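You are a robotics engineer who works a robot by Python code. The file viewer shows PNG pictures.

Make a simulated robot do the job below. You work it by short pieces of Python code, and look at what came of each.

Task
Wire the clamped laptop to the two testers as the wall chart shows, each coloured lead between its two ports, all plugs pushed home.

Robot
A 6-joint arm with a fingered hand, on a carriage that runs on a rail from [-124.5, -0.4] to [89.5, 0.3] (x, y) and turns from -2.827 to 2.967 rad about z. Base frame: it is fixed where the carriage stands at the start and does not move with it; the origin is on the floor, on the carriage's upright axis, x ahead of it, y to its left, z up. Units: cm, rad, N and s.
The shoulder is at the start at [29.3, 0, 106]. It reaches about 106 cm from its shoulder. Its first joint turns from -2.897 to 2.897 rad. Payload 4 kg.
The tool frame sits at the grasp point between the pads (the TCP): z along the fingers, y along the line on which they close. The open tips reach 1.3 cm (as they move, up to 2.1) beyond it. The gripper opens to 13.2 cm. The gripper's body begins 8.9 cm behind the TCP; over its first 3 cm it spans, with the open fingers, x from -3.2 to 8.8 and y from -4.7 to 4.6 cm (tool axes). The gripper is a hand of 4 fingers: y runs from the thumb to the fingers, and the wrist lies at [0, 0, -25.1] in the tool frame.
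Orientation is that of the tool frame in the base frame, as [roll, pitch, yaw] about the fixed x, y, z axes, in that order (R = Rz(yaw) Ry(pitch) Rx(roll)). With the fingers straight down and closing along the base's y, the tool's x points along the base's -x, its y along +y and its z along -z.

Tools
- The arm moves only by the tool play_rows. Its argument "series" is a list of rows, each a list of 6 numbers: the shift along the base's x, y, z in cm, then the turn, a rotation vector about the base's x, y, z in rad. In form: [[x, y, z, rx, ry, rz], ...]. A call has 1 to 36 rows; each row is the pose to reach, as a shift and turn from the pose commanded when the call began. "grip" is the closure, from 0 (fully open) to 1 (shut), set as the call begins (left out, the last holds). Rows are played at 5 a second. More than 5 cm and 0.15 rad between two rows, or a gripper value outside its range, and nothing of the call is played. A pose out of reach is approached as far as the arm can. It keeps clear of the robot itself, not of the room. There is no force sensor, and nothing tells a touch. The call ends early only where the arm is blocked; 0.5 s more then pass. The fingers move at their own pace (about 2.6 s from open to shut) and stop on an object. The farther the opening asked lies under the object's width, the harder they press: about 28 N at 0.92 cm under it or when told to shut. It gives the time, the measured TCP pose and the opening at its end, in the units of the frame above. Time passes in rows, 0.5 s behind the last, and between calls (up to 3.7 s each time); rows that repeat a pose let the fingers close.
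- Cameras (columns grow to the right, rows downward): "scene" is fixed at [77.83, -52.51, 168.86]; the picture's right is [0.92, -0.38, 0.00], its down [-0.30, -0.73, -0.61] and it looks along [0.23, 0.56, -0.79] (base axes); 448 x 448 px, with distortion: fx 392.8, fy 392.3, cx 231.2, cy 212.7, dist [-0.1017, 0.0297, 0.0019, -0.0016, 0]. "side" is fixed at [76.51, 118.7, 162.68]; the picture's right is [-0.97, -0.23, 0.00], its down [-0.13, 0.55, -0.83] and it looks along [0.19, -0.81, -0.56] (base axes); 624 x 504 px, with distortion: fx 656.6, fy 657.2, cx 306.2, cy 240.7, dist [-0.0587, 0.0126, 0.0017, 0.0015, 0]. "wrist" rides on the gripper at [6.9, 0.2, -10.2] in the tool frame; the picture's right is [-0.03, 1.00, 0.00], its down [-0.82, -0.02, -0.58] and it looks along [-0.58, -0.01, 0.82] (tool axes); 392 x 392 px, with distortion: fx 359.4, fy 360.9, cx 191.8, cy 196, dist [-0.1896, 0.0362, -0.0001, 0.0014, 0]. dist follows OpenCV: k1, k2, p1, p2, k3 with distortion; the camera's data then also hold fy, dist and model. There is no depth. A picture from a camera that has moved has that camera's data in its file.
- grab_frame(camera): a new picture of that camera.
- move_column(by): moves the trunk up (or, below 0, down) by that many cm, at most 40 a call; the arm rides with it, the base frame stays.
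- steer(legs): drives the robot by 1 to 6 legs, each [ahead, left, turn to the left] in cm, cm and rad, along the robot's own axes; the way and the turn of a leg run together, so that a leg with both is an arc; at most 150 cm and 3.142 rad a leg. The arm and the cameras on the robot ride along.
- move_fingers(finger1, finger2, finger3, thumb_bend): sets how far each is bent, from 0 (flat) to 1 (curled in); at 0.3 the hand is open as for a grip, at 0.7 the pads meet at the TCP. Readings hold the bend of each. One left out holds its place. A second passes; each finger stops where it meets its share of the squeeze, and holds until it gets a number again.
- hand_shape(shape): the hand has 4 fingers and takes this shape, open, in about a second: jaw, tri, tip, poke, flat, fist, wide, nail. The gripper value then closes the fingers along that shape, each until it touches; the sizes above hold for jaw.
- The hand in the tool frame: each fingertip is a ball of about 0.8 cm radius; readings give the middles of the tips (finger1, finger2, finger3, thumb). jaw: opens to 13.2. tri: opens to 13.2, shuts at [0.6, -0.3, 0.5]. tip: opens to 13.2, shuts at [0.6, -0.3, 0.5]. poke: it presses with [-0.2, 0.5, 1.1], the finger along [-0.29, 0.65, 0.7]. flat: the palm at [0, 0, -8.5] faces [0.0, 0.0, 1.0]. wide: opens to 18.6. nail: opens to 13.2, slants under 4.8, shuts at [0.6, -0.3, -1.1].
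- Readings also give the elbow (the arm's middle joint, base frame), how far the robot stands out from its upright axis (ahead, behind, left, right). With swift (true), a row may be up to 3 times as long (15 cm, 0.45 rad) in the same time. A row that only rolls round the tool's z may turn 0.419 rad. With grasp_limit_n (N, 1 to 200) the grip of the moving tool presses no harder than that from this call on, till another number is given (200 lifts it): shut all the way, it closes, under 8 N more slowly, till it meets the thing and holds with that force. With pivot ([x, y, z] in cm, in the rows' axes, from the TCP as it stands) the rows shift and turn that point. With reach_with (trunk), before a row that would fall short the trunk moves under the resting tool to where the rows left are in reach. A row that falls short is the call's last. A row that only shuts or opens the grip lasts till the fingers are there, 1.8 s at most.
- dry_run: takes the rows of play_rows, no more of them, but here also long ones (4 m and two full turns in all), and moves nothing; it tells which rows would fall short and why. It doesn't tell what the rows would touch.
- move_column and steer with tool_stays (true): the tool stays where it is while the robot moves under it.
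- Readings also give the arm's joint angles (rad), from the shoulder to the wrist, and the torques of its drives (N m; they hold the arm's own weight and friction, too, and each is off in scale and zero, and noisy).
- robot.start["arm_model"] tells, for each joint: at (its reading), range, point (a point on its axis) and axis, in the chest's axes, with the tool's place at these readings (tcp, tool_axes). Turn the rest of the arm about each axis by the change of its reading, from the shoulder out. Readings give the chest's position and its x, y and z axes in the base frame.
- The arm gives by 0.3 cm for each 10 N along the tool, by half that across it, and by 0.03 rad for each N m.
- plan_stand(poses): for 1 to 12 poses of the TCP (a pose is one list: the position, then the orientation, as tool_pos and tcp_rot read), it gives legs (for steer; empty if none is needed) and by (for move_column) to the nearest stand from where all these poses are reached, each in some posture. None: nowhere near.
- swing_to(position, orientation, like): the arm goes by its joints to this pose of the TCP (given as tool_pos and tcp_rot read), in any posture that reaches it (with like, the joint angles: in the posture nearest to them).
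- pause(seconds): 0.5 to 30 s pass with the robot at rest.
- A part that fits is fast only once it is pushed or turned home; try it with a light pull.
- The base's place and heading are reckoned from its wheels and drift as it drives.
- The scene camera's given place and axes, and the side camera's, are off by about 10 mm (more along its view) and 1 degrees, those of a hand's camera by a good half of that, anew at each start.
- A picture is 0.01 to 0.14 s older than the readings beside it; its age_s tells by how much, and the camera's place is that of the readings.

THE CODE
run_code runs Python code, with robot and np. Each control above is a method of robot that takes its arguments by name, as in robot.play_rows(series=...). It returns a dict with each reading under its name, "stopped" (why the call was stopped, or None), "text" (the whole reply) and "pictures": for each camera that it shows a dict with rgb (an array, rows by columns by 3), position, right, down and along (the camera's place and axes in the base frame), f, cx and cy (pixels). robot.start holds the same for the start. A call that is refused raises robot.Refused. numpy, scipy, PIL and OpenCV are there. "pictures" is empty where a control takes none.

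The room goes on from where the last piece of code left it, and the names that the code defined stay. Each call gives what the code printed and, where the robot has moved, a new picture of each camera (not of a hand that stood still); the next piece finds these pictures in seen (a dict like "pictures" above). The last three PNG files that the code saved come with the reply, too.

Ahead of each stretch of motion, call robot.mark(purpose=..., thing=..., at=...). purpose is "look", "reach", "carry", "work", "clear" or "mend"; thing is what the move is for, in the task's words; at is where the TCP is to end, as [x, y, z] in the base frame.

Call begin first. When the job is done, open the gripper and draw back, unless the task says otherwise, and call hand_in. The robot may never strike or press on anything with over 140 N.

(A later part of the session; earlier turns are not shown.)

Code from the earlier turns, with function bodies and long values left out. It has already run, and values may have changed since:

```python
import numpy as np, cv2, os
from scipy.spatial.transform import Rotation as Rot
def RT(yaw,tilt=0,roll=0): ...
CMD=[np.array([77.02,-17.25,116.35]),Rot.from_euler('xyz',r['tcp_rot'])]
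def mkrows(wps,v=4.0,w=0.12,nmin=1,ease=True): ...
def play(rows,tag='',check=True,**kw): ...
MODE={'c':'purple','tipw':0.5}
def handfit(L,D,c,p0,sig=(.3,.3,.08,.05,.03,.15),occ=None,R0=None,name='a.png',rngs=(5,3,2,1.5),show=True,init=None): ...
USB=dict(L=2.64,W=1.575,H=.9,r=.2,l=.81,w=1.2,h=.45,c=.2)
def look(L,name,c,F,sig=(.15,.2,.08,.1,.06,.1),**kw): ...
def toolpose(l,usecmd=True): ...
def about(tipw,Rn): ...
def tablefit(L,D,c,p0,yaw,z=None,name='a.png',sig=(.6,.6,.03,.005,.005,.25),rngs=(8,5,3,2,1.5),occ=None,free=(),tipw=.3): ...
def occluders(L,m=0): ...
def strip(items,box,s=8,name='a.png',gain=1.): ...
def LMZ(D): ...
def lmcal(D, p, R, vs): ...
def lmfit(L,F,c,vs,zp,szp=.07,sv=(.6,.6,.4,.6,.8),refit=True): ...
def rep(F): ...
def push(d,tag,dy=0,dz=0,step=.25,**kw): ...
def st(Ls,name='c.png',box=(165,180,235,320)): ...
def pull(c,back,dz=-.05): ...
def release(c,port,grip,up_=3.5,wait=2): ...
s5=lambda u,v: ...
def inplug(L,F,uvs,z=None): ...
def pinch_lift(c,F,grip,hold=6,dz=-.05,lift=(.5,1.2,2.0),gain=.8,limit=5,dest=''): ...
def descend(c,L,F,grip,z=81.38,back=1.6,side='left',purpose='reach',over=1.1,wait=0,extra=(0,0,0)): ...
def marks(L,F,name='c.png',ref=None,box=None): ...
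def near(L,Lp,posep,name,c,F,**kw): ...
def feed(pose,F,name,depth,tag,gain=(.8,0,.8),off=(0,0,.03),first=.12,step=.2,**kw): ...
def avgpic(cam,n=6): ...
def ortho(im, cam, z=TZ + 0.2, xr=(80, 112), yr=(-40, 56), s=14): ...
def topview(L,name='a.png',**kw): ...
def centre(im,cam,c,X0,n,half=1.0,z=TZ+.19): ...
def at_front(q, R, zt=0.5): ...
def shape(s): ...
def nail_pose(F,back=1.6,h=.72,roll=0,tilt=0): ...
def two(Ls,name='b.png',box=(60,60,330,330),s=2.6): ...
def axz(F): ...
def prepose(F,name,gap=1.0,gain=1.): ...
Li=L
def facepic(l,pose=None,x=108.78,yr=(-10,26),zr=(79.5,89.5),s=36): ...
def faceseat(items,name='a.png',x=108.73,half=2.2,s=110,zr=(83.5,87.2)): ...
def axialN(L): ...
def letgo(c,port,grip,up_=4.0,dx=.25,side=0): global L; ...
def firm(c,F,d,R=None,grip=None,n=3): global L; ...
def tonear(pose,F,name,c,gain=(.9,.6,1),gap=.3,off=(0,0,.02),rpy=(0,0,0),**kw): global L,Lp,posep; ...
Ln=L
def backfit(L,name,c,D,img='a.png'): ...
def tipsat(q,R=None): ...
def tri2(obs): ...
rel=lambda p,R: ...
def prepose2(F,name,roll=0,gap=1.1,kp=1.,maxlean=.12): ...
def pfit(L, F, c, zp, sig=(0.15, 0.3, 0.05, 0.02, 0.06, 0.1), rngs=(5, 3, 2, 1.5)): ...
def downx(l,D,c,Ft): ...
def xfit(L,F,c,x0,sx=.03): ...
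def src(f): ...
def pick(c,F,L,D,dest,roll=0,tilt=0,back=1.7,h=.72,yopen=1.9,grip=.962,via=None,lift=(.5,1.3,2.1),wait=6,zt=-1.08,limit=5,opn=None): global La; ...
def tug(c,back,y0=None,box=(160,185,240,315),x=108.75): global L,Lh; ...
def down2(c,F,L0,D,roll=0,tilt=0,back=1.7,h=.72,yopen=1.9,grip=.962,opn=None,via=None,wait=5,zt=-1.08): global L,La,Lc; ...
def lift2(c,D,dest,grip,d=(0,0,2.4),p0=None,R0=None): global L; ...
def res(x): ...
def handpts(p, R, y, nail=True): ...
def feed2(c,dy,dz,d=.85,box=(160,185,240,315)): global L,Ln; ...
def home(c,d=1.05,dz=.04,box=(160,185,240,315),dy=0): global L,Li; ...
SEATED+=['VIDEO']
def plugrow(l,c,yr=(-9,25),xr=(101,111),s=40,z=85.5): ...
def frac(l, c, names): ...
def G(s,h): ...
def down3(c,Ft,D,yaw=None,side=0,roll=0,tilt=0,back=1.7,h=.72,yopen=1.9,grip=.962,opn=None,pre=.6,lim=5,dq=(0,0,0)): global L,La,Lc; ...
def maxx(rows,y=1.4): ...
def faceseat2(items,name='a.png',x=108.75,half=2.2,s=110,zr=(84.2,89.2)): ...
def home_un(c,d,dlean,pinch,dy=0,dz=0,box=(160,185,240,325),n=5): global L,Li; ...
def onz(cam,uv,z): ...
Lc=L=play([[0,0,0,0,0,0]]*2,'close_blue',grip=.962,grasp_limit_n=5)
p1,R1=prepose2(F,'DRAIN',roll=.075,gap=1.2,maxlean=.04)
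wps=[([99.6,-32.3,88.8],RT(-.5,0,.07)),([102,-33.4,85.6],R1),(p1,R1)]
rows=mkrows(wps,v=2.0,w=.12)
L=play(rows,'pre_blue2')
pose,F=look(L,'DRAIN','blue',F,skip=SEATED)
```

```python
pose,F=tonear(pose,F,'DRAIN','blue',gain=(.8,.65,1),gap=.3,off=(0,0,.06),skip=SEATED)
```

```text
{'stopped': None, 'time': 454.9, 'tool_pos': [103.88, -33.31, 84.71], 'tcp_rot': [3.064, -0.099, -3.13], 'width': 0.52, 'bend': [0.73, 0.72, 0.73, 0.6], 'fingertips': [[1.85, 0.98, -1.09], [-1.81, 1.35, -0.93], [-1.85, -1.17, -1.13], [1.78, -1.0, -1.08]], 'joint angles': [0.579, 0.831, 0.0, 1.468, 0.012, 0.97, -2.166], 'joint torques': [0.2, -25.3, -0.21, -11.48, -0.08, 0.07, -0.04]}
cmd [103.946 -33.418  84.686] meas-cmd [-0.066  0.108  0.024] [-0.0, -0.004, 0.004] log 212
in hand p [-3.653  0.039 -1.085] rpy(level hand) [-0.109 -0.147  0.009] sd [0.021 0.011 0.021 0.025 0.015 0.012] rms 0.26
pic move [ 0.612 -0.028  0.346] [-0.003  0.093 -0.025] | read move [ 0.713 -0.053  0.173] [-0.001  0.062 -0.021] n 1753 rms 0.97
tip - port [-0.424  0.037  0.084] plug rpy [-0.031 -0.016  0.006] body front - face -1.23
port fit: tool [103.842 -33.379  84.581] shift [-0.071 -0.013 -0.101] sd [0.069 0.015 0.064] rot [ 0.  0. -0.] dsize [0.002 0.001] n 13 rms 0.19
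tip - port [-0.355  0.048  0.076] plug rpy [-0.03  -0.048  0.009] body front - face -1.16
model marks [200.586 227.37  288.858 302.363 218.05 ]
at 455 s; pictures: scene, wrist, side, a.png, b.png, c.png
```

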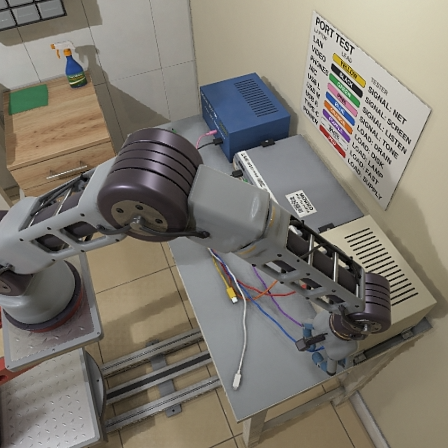

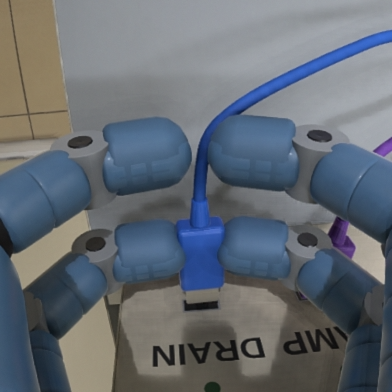

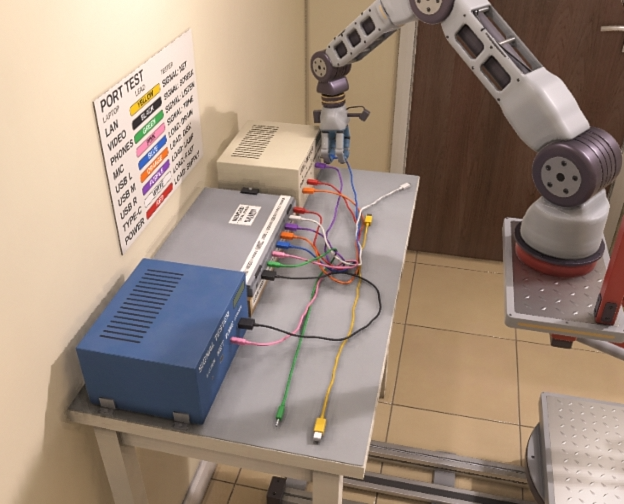

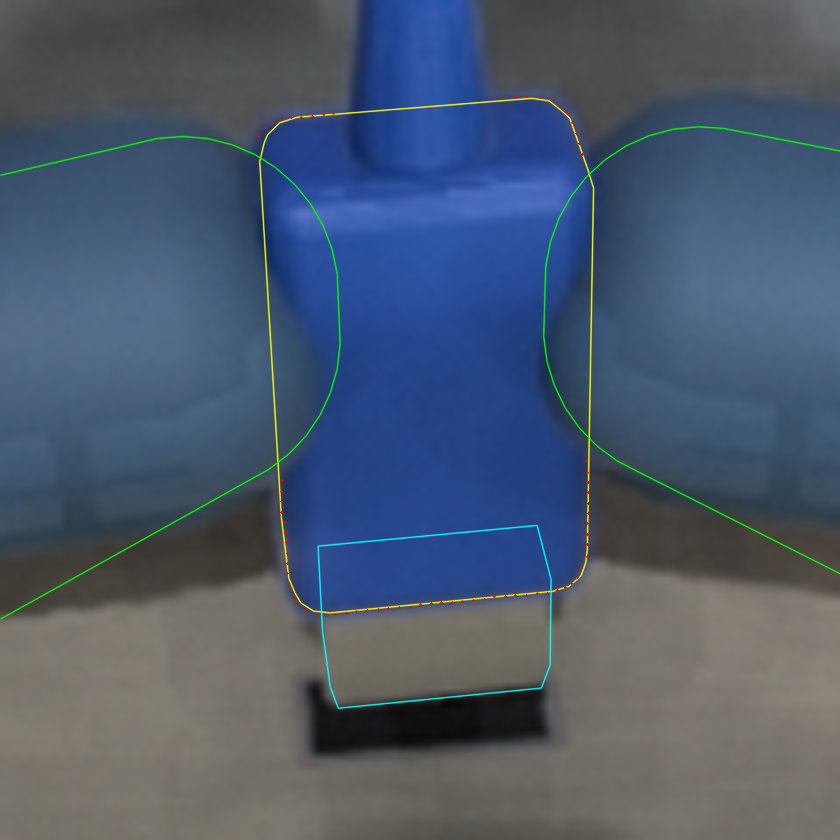

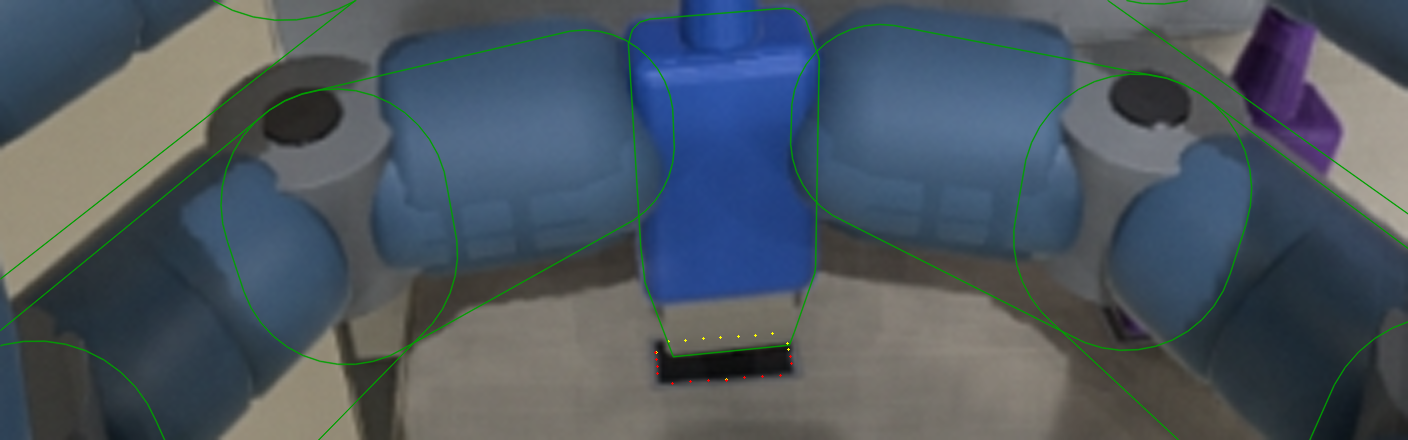

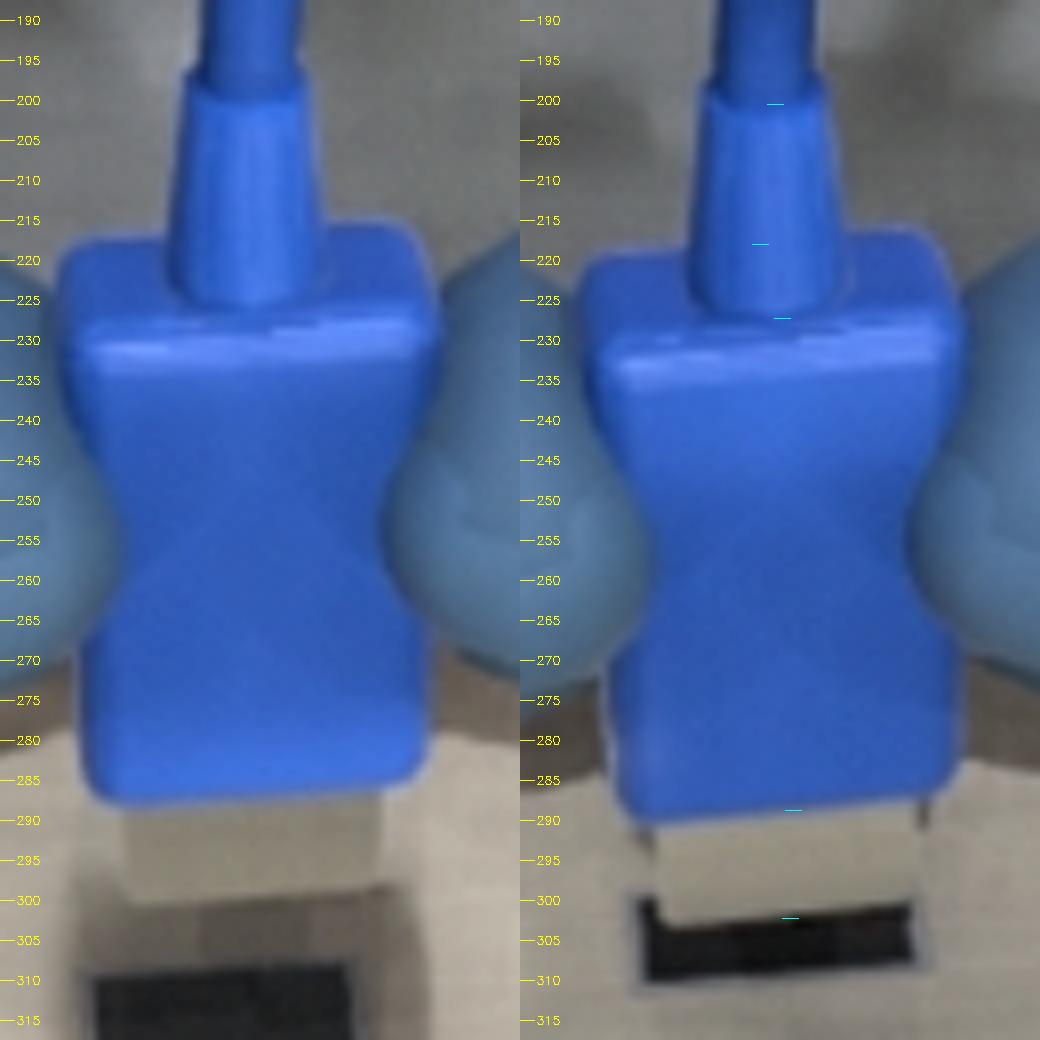

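```python
def feed3(c,F,dy,dz,rv,d=.85,box=(160,185,240,325)):
    global L,Ln
    Ln=L;n=int(np.ceil((d-.08)/.2));xs=np.linspace(.05,d,n+1);a=CMD[1].apply(F['p']+F['R'].apply([F['D']['l'],0,0]));s=a-Rot.from_rotvec(rv).apply(a)
    L=play([list(np.array([x,dy,dz+.02*k/n])+s)+list(rv) for k,x in enumerate(xs)],'in_'+c);st([Ln,L],box=box);print('moved',toolpose(L)[0]-toolpose(Ln)[0],'N',axialN(L))
feed3('blue2',F,-.06,-.045,[.02,0,0],d=.88)
```

```text
{'stopped': None, 'time': 456.2, 'tool_pos': [104.63, -33.33, 84.55], 'tcp_rot': [3.042, -0.102, -3.125], 'width': 0.55, 'bend': [0.73, 0.73, 0.73, 0.6], 'fingertips': [[1.85, 0.98, -1.09], [-1.8, 1.21, -1.08], [-1.81, -1.23, -1.06], [1.78, -1.0, -1.08]], 'joint angles': [0.579, 0.852, 0.0, 1.426, 0.03, 1.004, -2.178], 'joint torques': [-1.1, -26.29, -0.53, -14.6, 0.32, -1.17, 0.05]}
cmd [104.826 -33.463  84.661] meas-cmd [-0.196  0.133 -0.111] [0.001, -0.001, 0.007] log 213
moved [ 0.702  0.009 -0.055] N 4.5703125
at 456 s; pictures: scene, wrist, side, c.png
```

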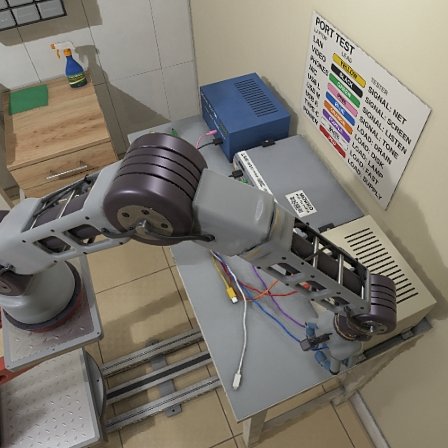

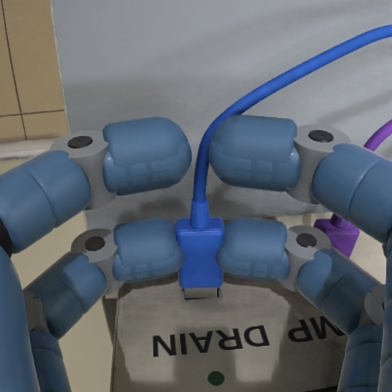

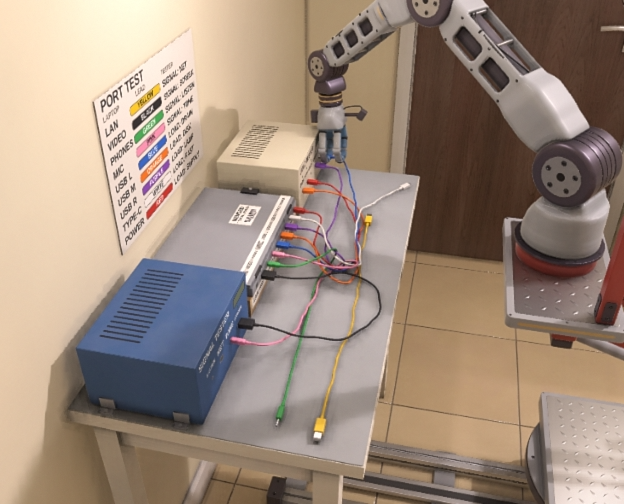

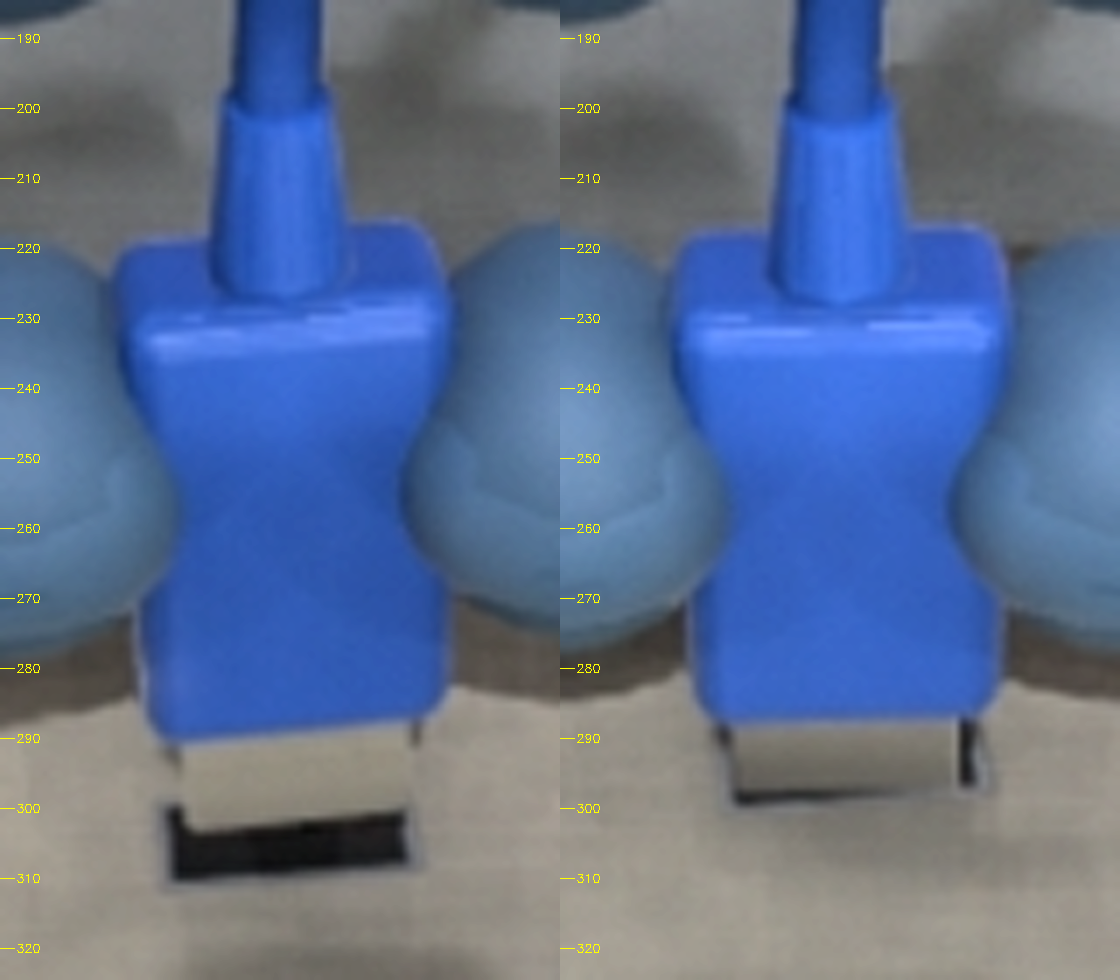

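```python
def home_rv(c,d,rv,pinch,dy=0,dz=0,box=(160,185,240,325),n=5,lead=(2.5,1,1)):
    global L,Li
    Li=L;a=CMD[1].apply(pinch);rows=[];rv=np.array(rv,float)
    for k in range(1,n+1):
        f=k/n;v=rv*np.minimum(1,f*np.array(lead));dR=Rot.from_rotvec(v);rows.append(list(np.array([d*f**1.2,dy*min(1,2*f),dz*f])+a-dR.apply(a))+list(v))
    L=play(rows,'home_'+c);st([Li,L],box=box);print('moved',toolpose(L)[0]-toolpose(Li)[0],'N',axialN(L))
home_rv('blue2',.92,[-.06,-.055,0],[-1.8,0,-.85],dy=-.01,dz=.08)
faceseat2([(211,-33.42),(213,-33.42),(L,-33.42)])
```

```text
{'stopped': None, 'time': 457.6, 'tool_pos': [105.29, -33.42, 84.61], 'tcp_rot': [3.097, -0.05, -3.132], 'width': 0.54, 'bend': [0.73, 0.73, 0.73, 0.6], 'fingertips': [[1.85, 0.98, -1.09], [-1.75, 1.31, -1.06], [-1.81, -1.23, -1.06], [1.78, -1.0, -1.08]], 'joint angles': [0.567, 0.826, 0.0, 1.478, 0.012, 0.904, -2.154], 'joint torques': [-4.32, -28.87, -0.21, -20.99, 1.25, -2.86, 0.16]}
cmd [105.785 -33.516  84.637] meas-cmd [-0.495  0.096 -0.027] [0.007, 0.002, 0.004] log 214
moved [ 0.659 -0.038 -0.054] N 11.171875
at 458 s; pictures: scene, wrist, side, c.png, a.png
```

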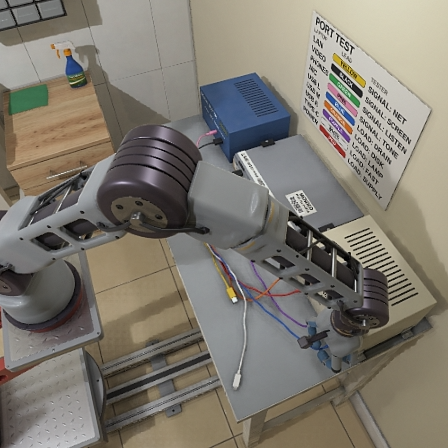

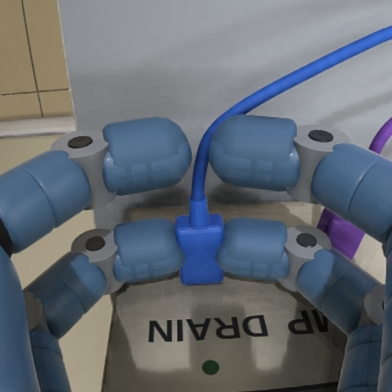

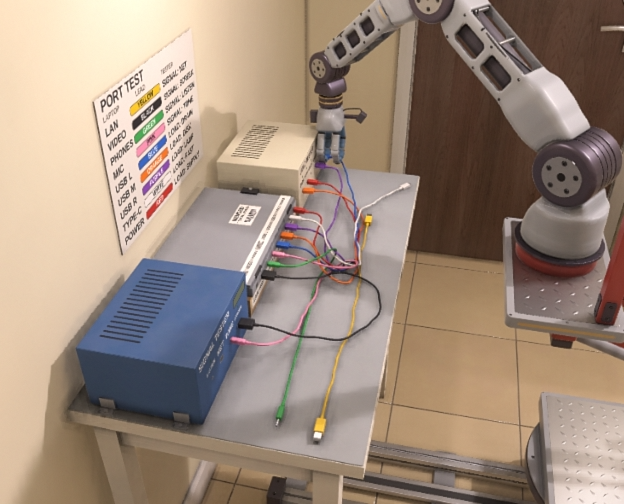

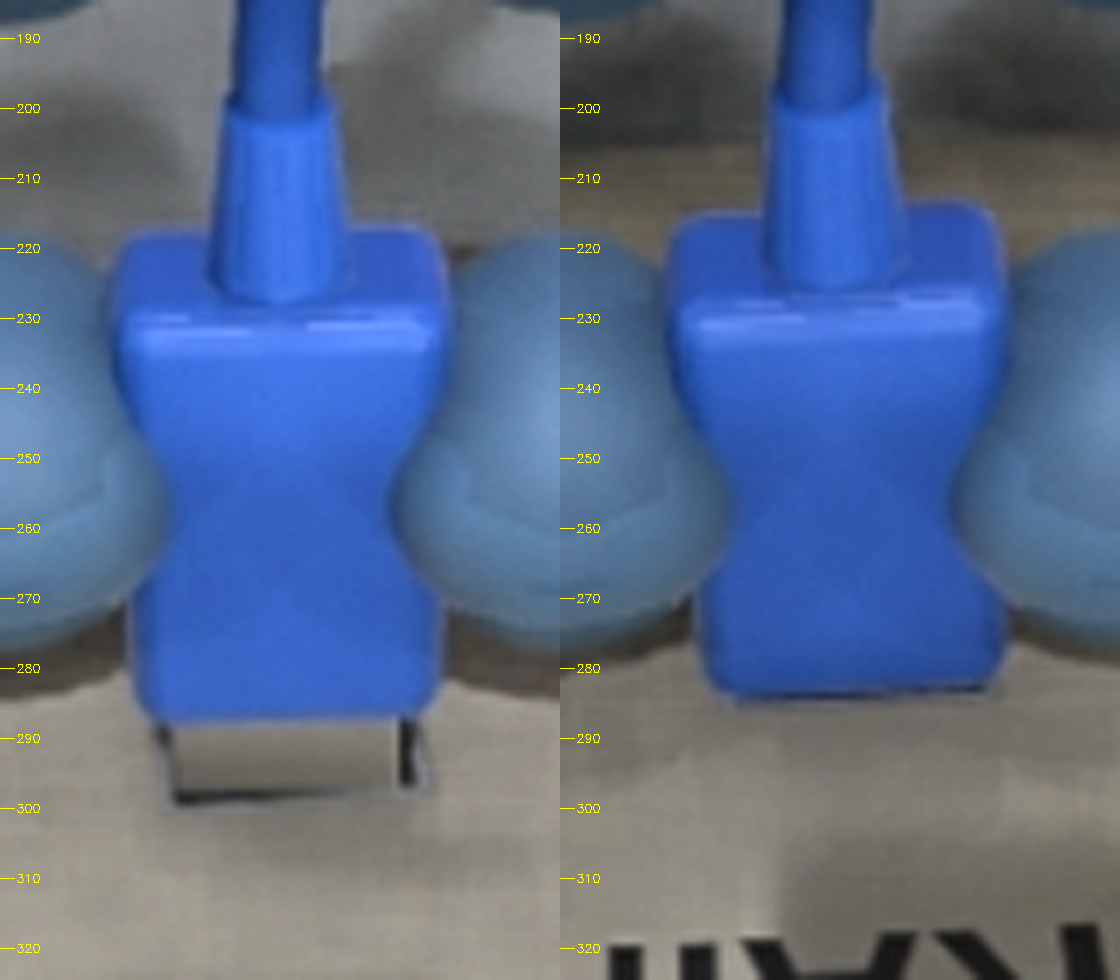

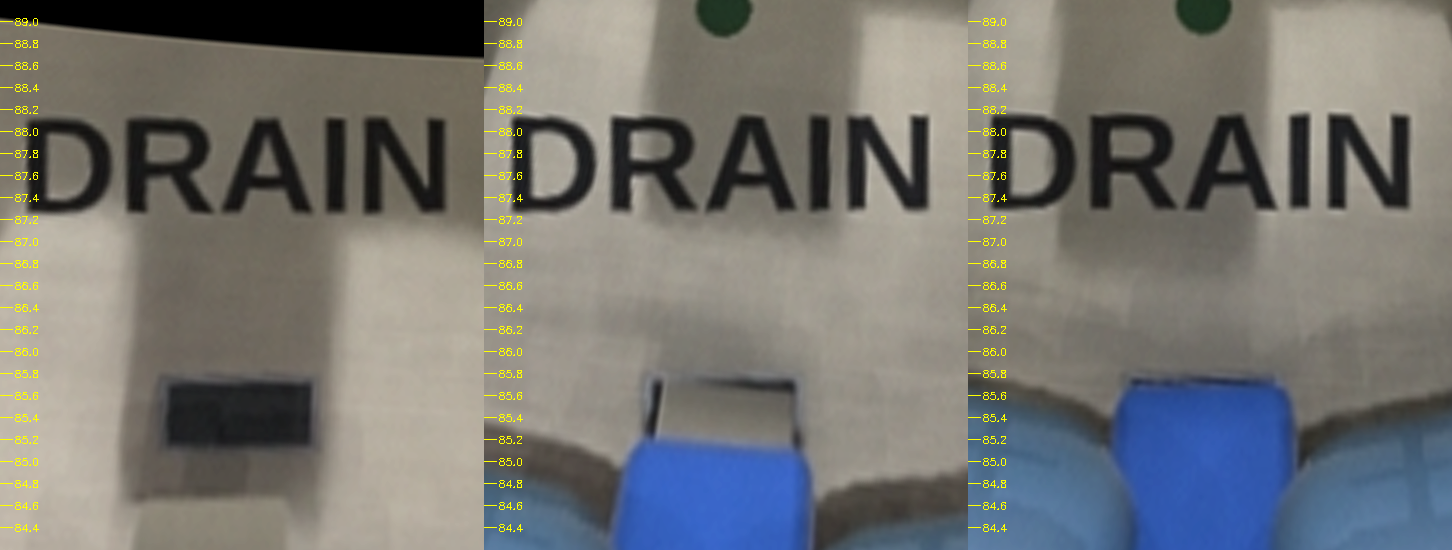

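```python
home('blue2b',d=.27,dz=.14,dy=-.03,box=(160,185,240,325))
faceseat2([(211,-33.42),(214,-33.42),(L,-33.42)])
```

```text
{'stopped': None, 'time': 458.2, 'tool_pos': [105.43, -33.35, 84.56], 'tcp_rot': [3.098, -0.052, -3.132], 'width': 0.55, 'bend': [0.73, 0.73, 0.73, 0.6], 'fingertips': [[1.73, 1.12, -1.1], [-1.75, 1.31, -1.06], [-1.8, -1.19, -1.09], [1.78, -1.0, -1.08]], 'joint angles': [0.565, 0.827, 0.0, 1.471, 0.01, 0.909, -2.15], 'joint torques': [-4.49, -28.16, -0.66, -21.49, 1.15, -2.85, 0.14]}
cmd [106.055 -33.546  84.777] meas-cmd [-0.625  0.196 -0.217] [0.006, 0.004, 0.004] log 215
moved [ 0.175 -0.036  0.067] N 11.1328125
at 458 s; pictures: scene, wrist, side, c.png, a.png
```

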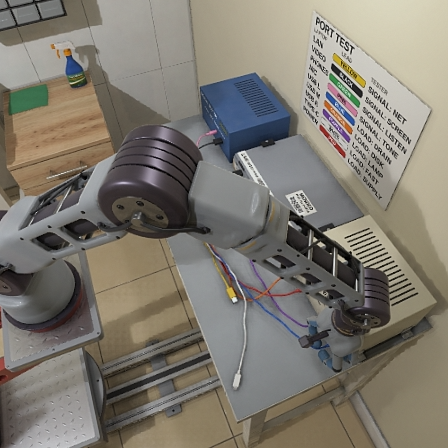

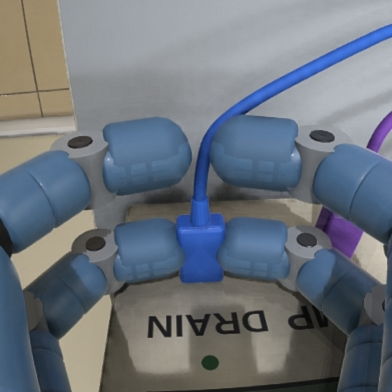

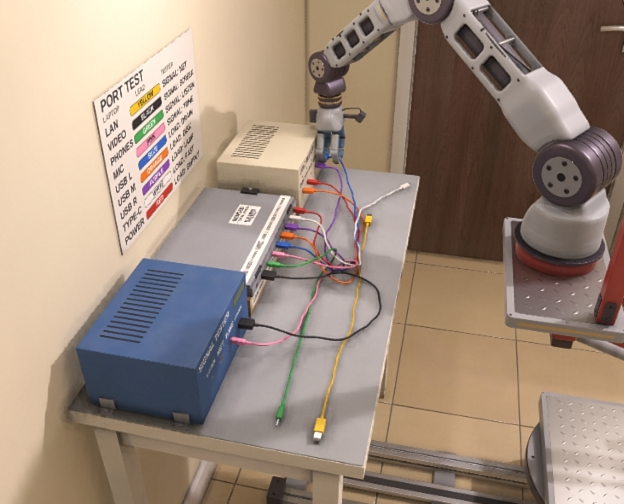

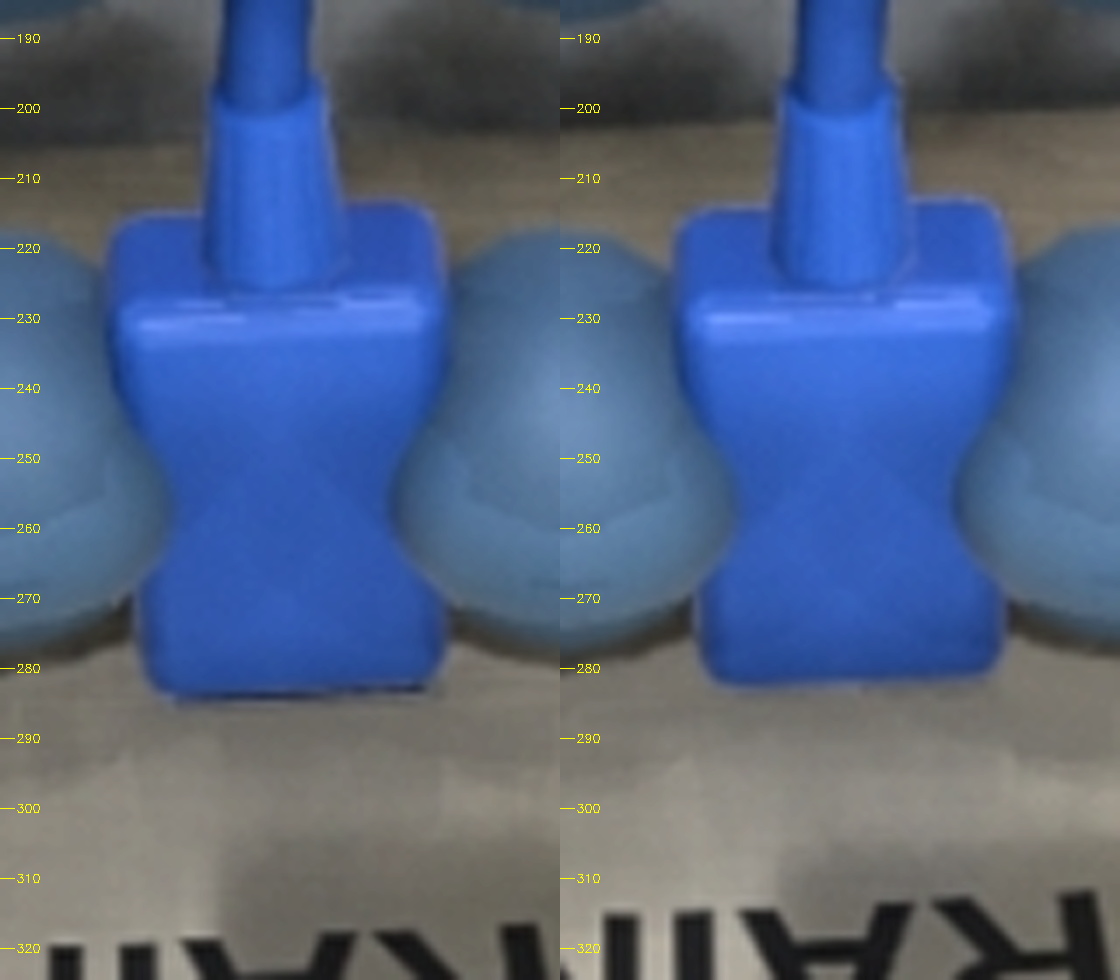

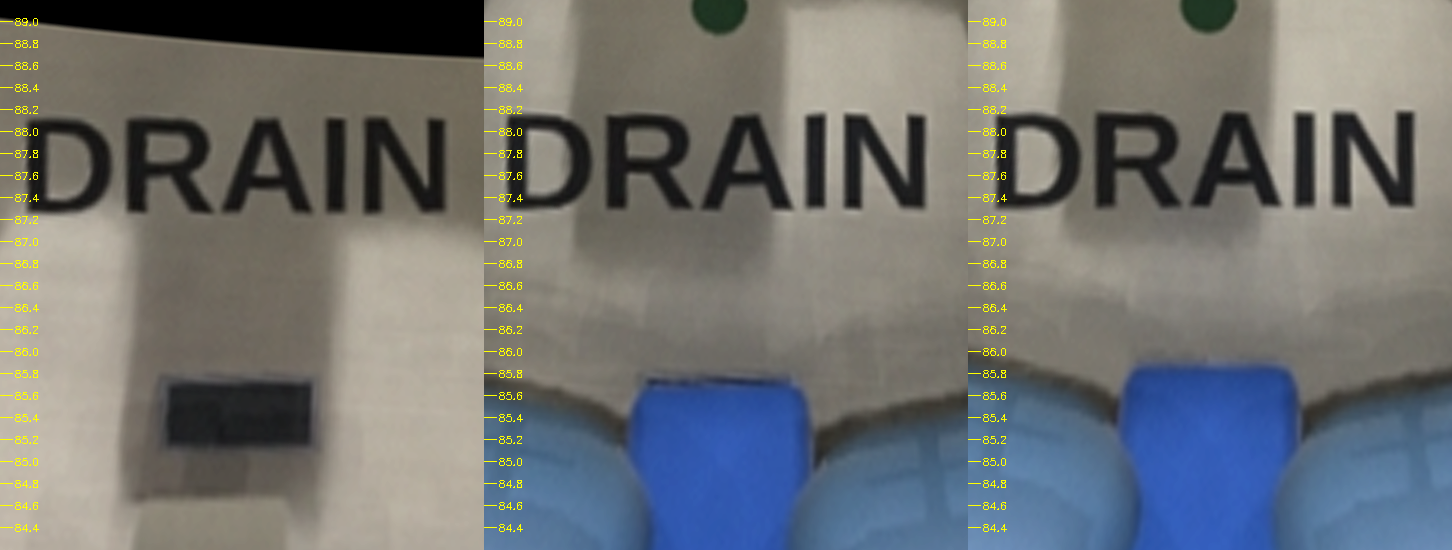

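```python
Lh=L;L=pull('blue',.8,dz=-.06);st([Lh,L],box=(160,185,240,325));print(axialN(L));faceseat2([(Lh,-33.42),(L,-33.42)])
```

```text
{'stopped': None, 'time': 459.2, 'tool_pos': [105.39, -33.39, 84.51], 'tcp_rot': [3.1, -0.051, -3.134], 'width': 0.5, 'bend': [0.73, 0.73, 0.73, 0.6], 'fingertips': [[1.8, 0.97, -1.06], [-1.75, 1.31, -1.06], [-1.79, -1.16, -1.01], [1.78, -1.0, -1.08]], 'joint angles': [0.567, 0.822, 0.0, 1.484, 0.01, 0.901, -2.152], 'joint torques': [1.16, -27.01, -0.02, -12.06, -0.43, 0.55, 0.06]}
cmd [105.255 -33.546  84.717] meas-cmd [ 0.135  0.156 -0.207] [0.004, 0.003, 0.002] log 216
-2.1484375
at 459 s; pictures: scene, wrist, side, c.png, a.png
```

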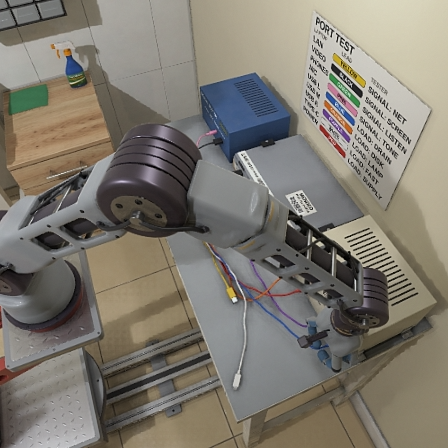

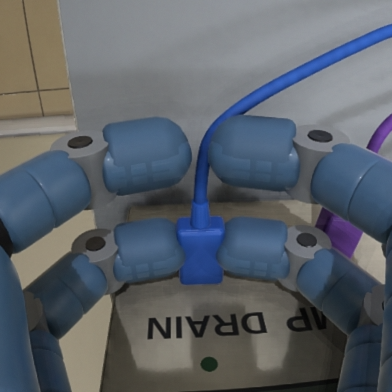

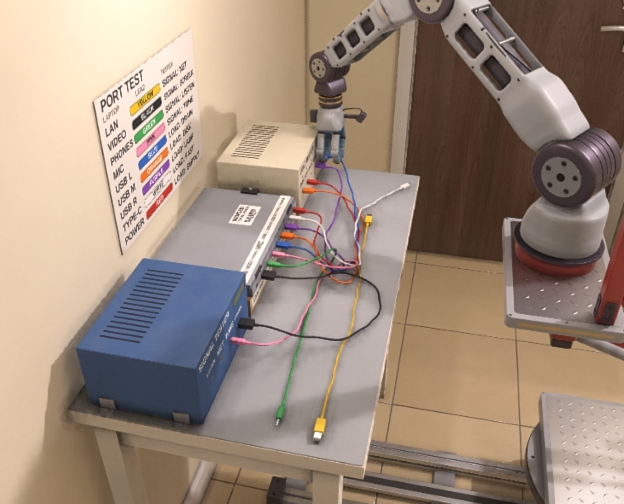

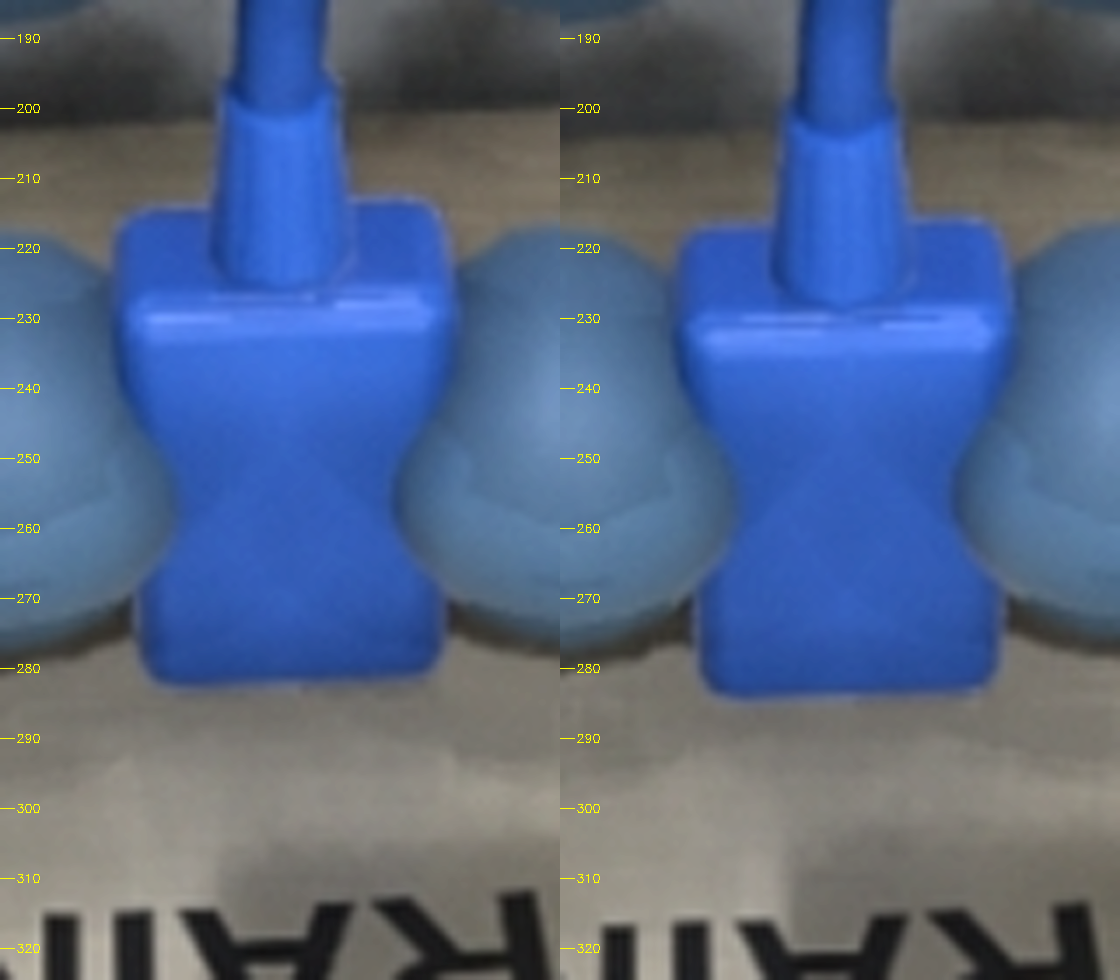

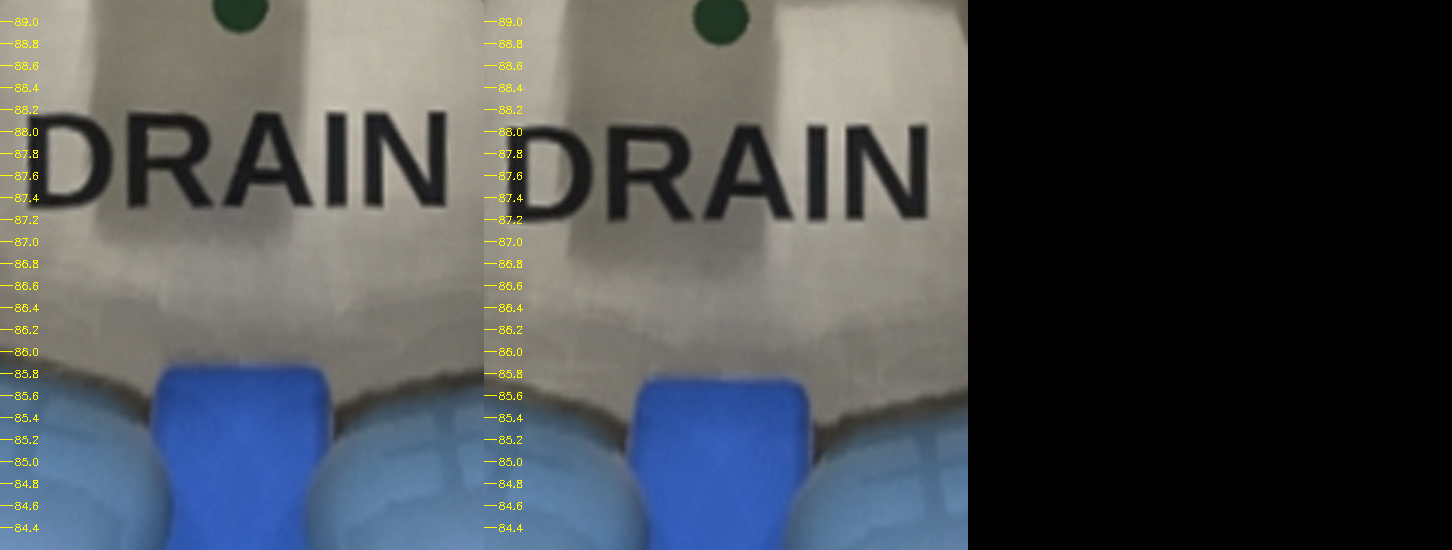

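```python
Lh=L;L=play([[-.13,0,0,0,0,0]],'pull_blue');print(axialN(L));faceseat2([(Lh,-33.42),(L,-33.42)])
```

```text
{'stopped': None, 'time': 459.8, 'tool_pos': [105.36, -33.4, 84.52], 'tcp_rot': [3.101, -0.048, -3.134], 'width': 0.5, 'bend': [0.73, 0.73, 0.73, 0.6], 'fingertips': [[1.8, 0.97, -1.06], [-1.75, 1.31, -1.06], [-1.79, -1.16, -1.01], [1.78, -1.0, -1.08]], 'joint angles': [0.567, 0.82, 0.0, 1.484, 0.009, 0.901, -2.15], 'joint torques': [2.42, -26.59, -0.06, -9.94, -0.77, 1.11, 0.08]}
cmd [105.125 -33.546  84.717] meas-cmd [ 0.235  0.146 -0.197] [0.003, 0.0, 0.002] log 217
-4.3359375
at 460 s; pictures: scene, wrist, side, a.png
```

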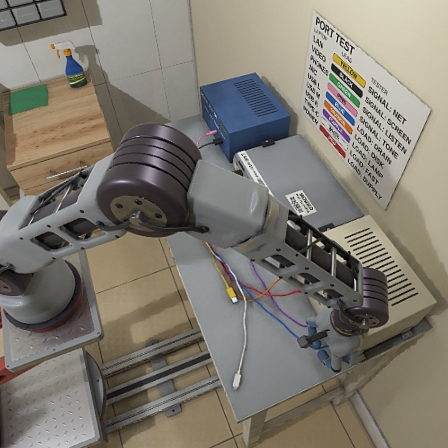

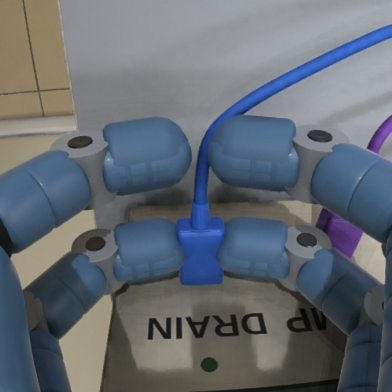

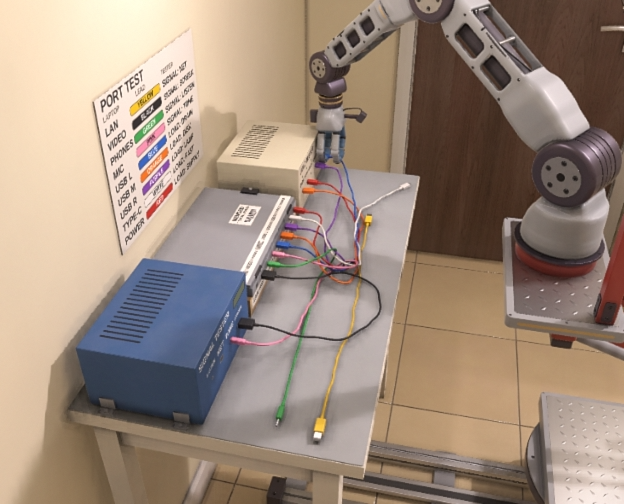

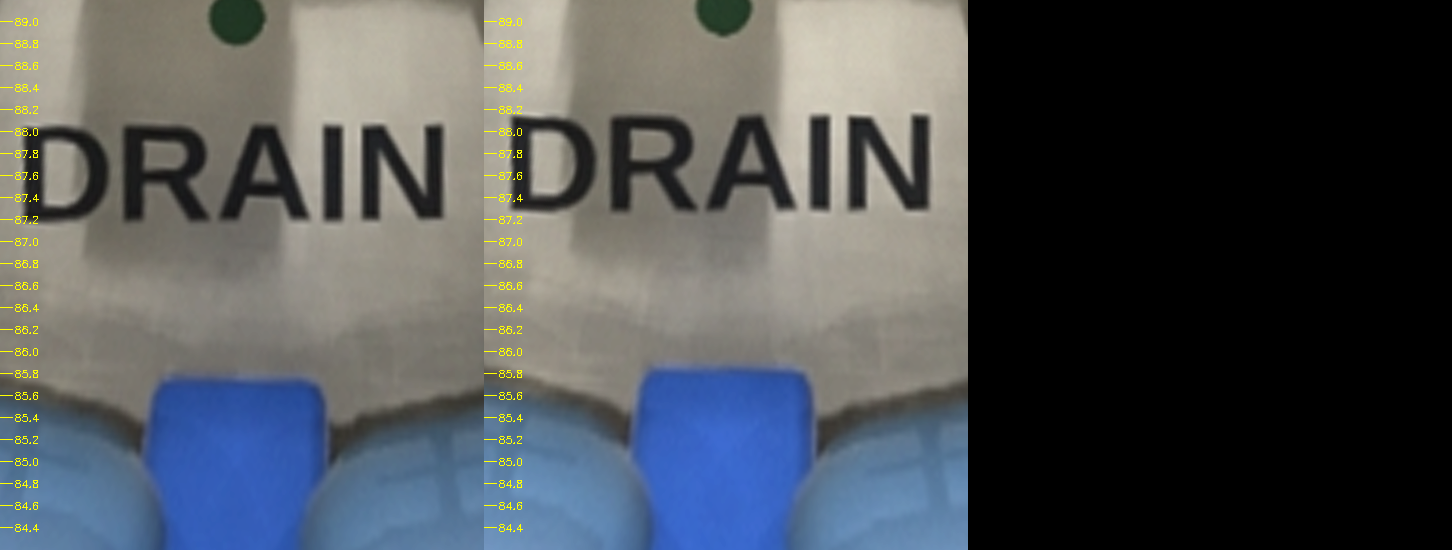

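```python
letgo('blue','DRAIN',.85,up_=4.5,dx=.22);SEATED.append('DRAIN');faceseat2([(L,-33.42),(L,-28.82)]);topview(L,'b.png',s=36,yr=(-39,1),xr=(81,104))
```

```text
{'stopped': None, 'time': 461.7, 'tool_pos': [104.02, -33.5, 89.34], 'tcp_rot': [3.1, -0.045, -3.136], 'width': 1.68, 'bend': [0.69, 0.71, 0.71, 0.54], 'fingertips': [[1.79, 1.84, -1.06], [-1.78, 1.57, -1.19], [-1.84, -1.63, -1.1], [1.8, -1.67, -1.03]], 'joint angles': [0.579, 0.735, 0.0, 1.511, 0.01, 0.956, -2.164], 'joint torques': [0.21, -24.22, -0.17, -10.85, 0.08, 0.01, -0.08]}
cmd [103.925 -33.546  89.217] meas-cmd [0.095 0.046 0.123] [0.004, -0.003, 0.0] log 218
at 462 s; pictures: scene, wrist, side, c.png, a.png, b.png
```

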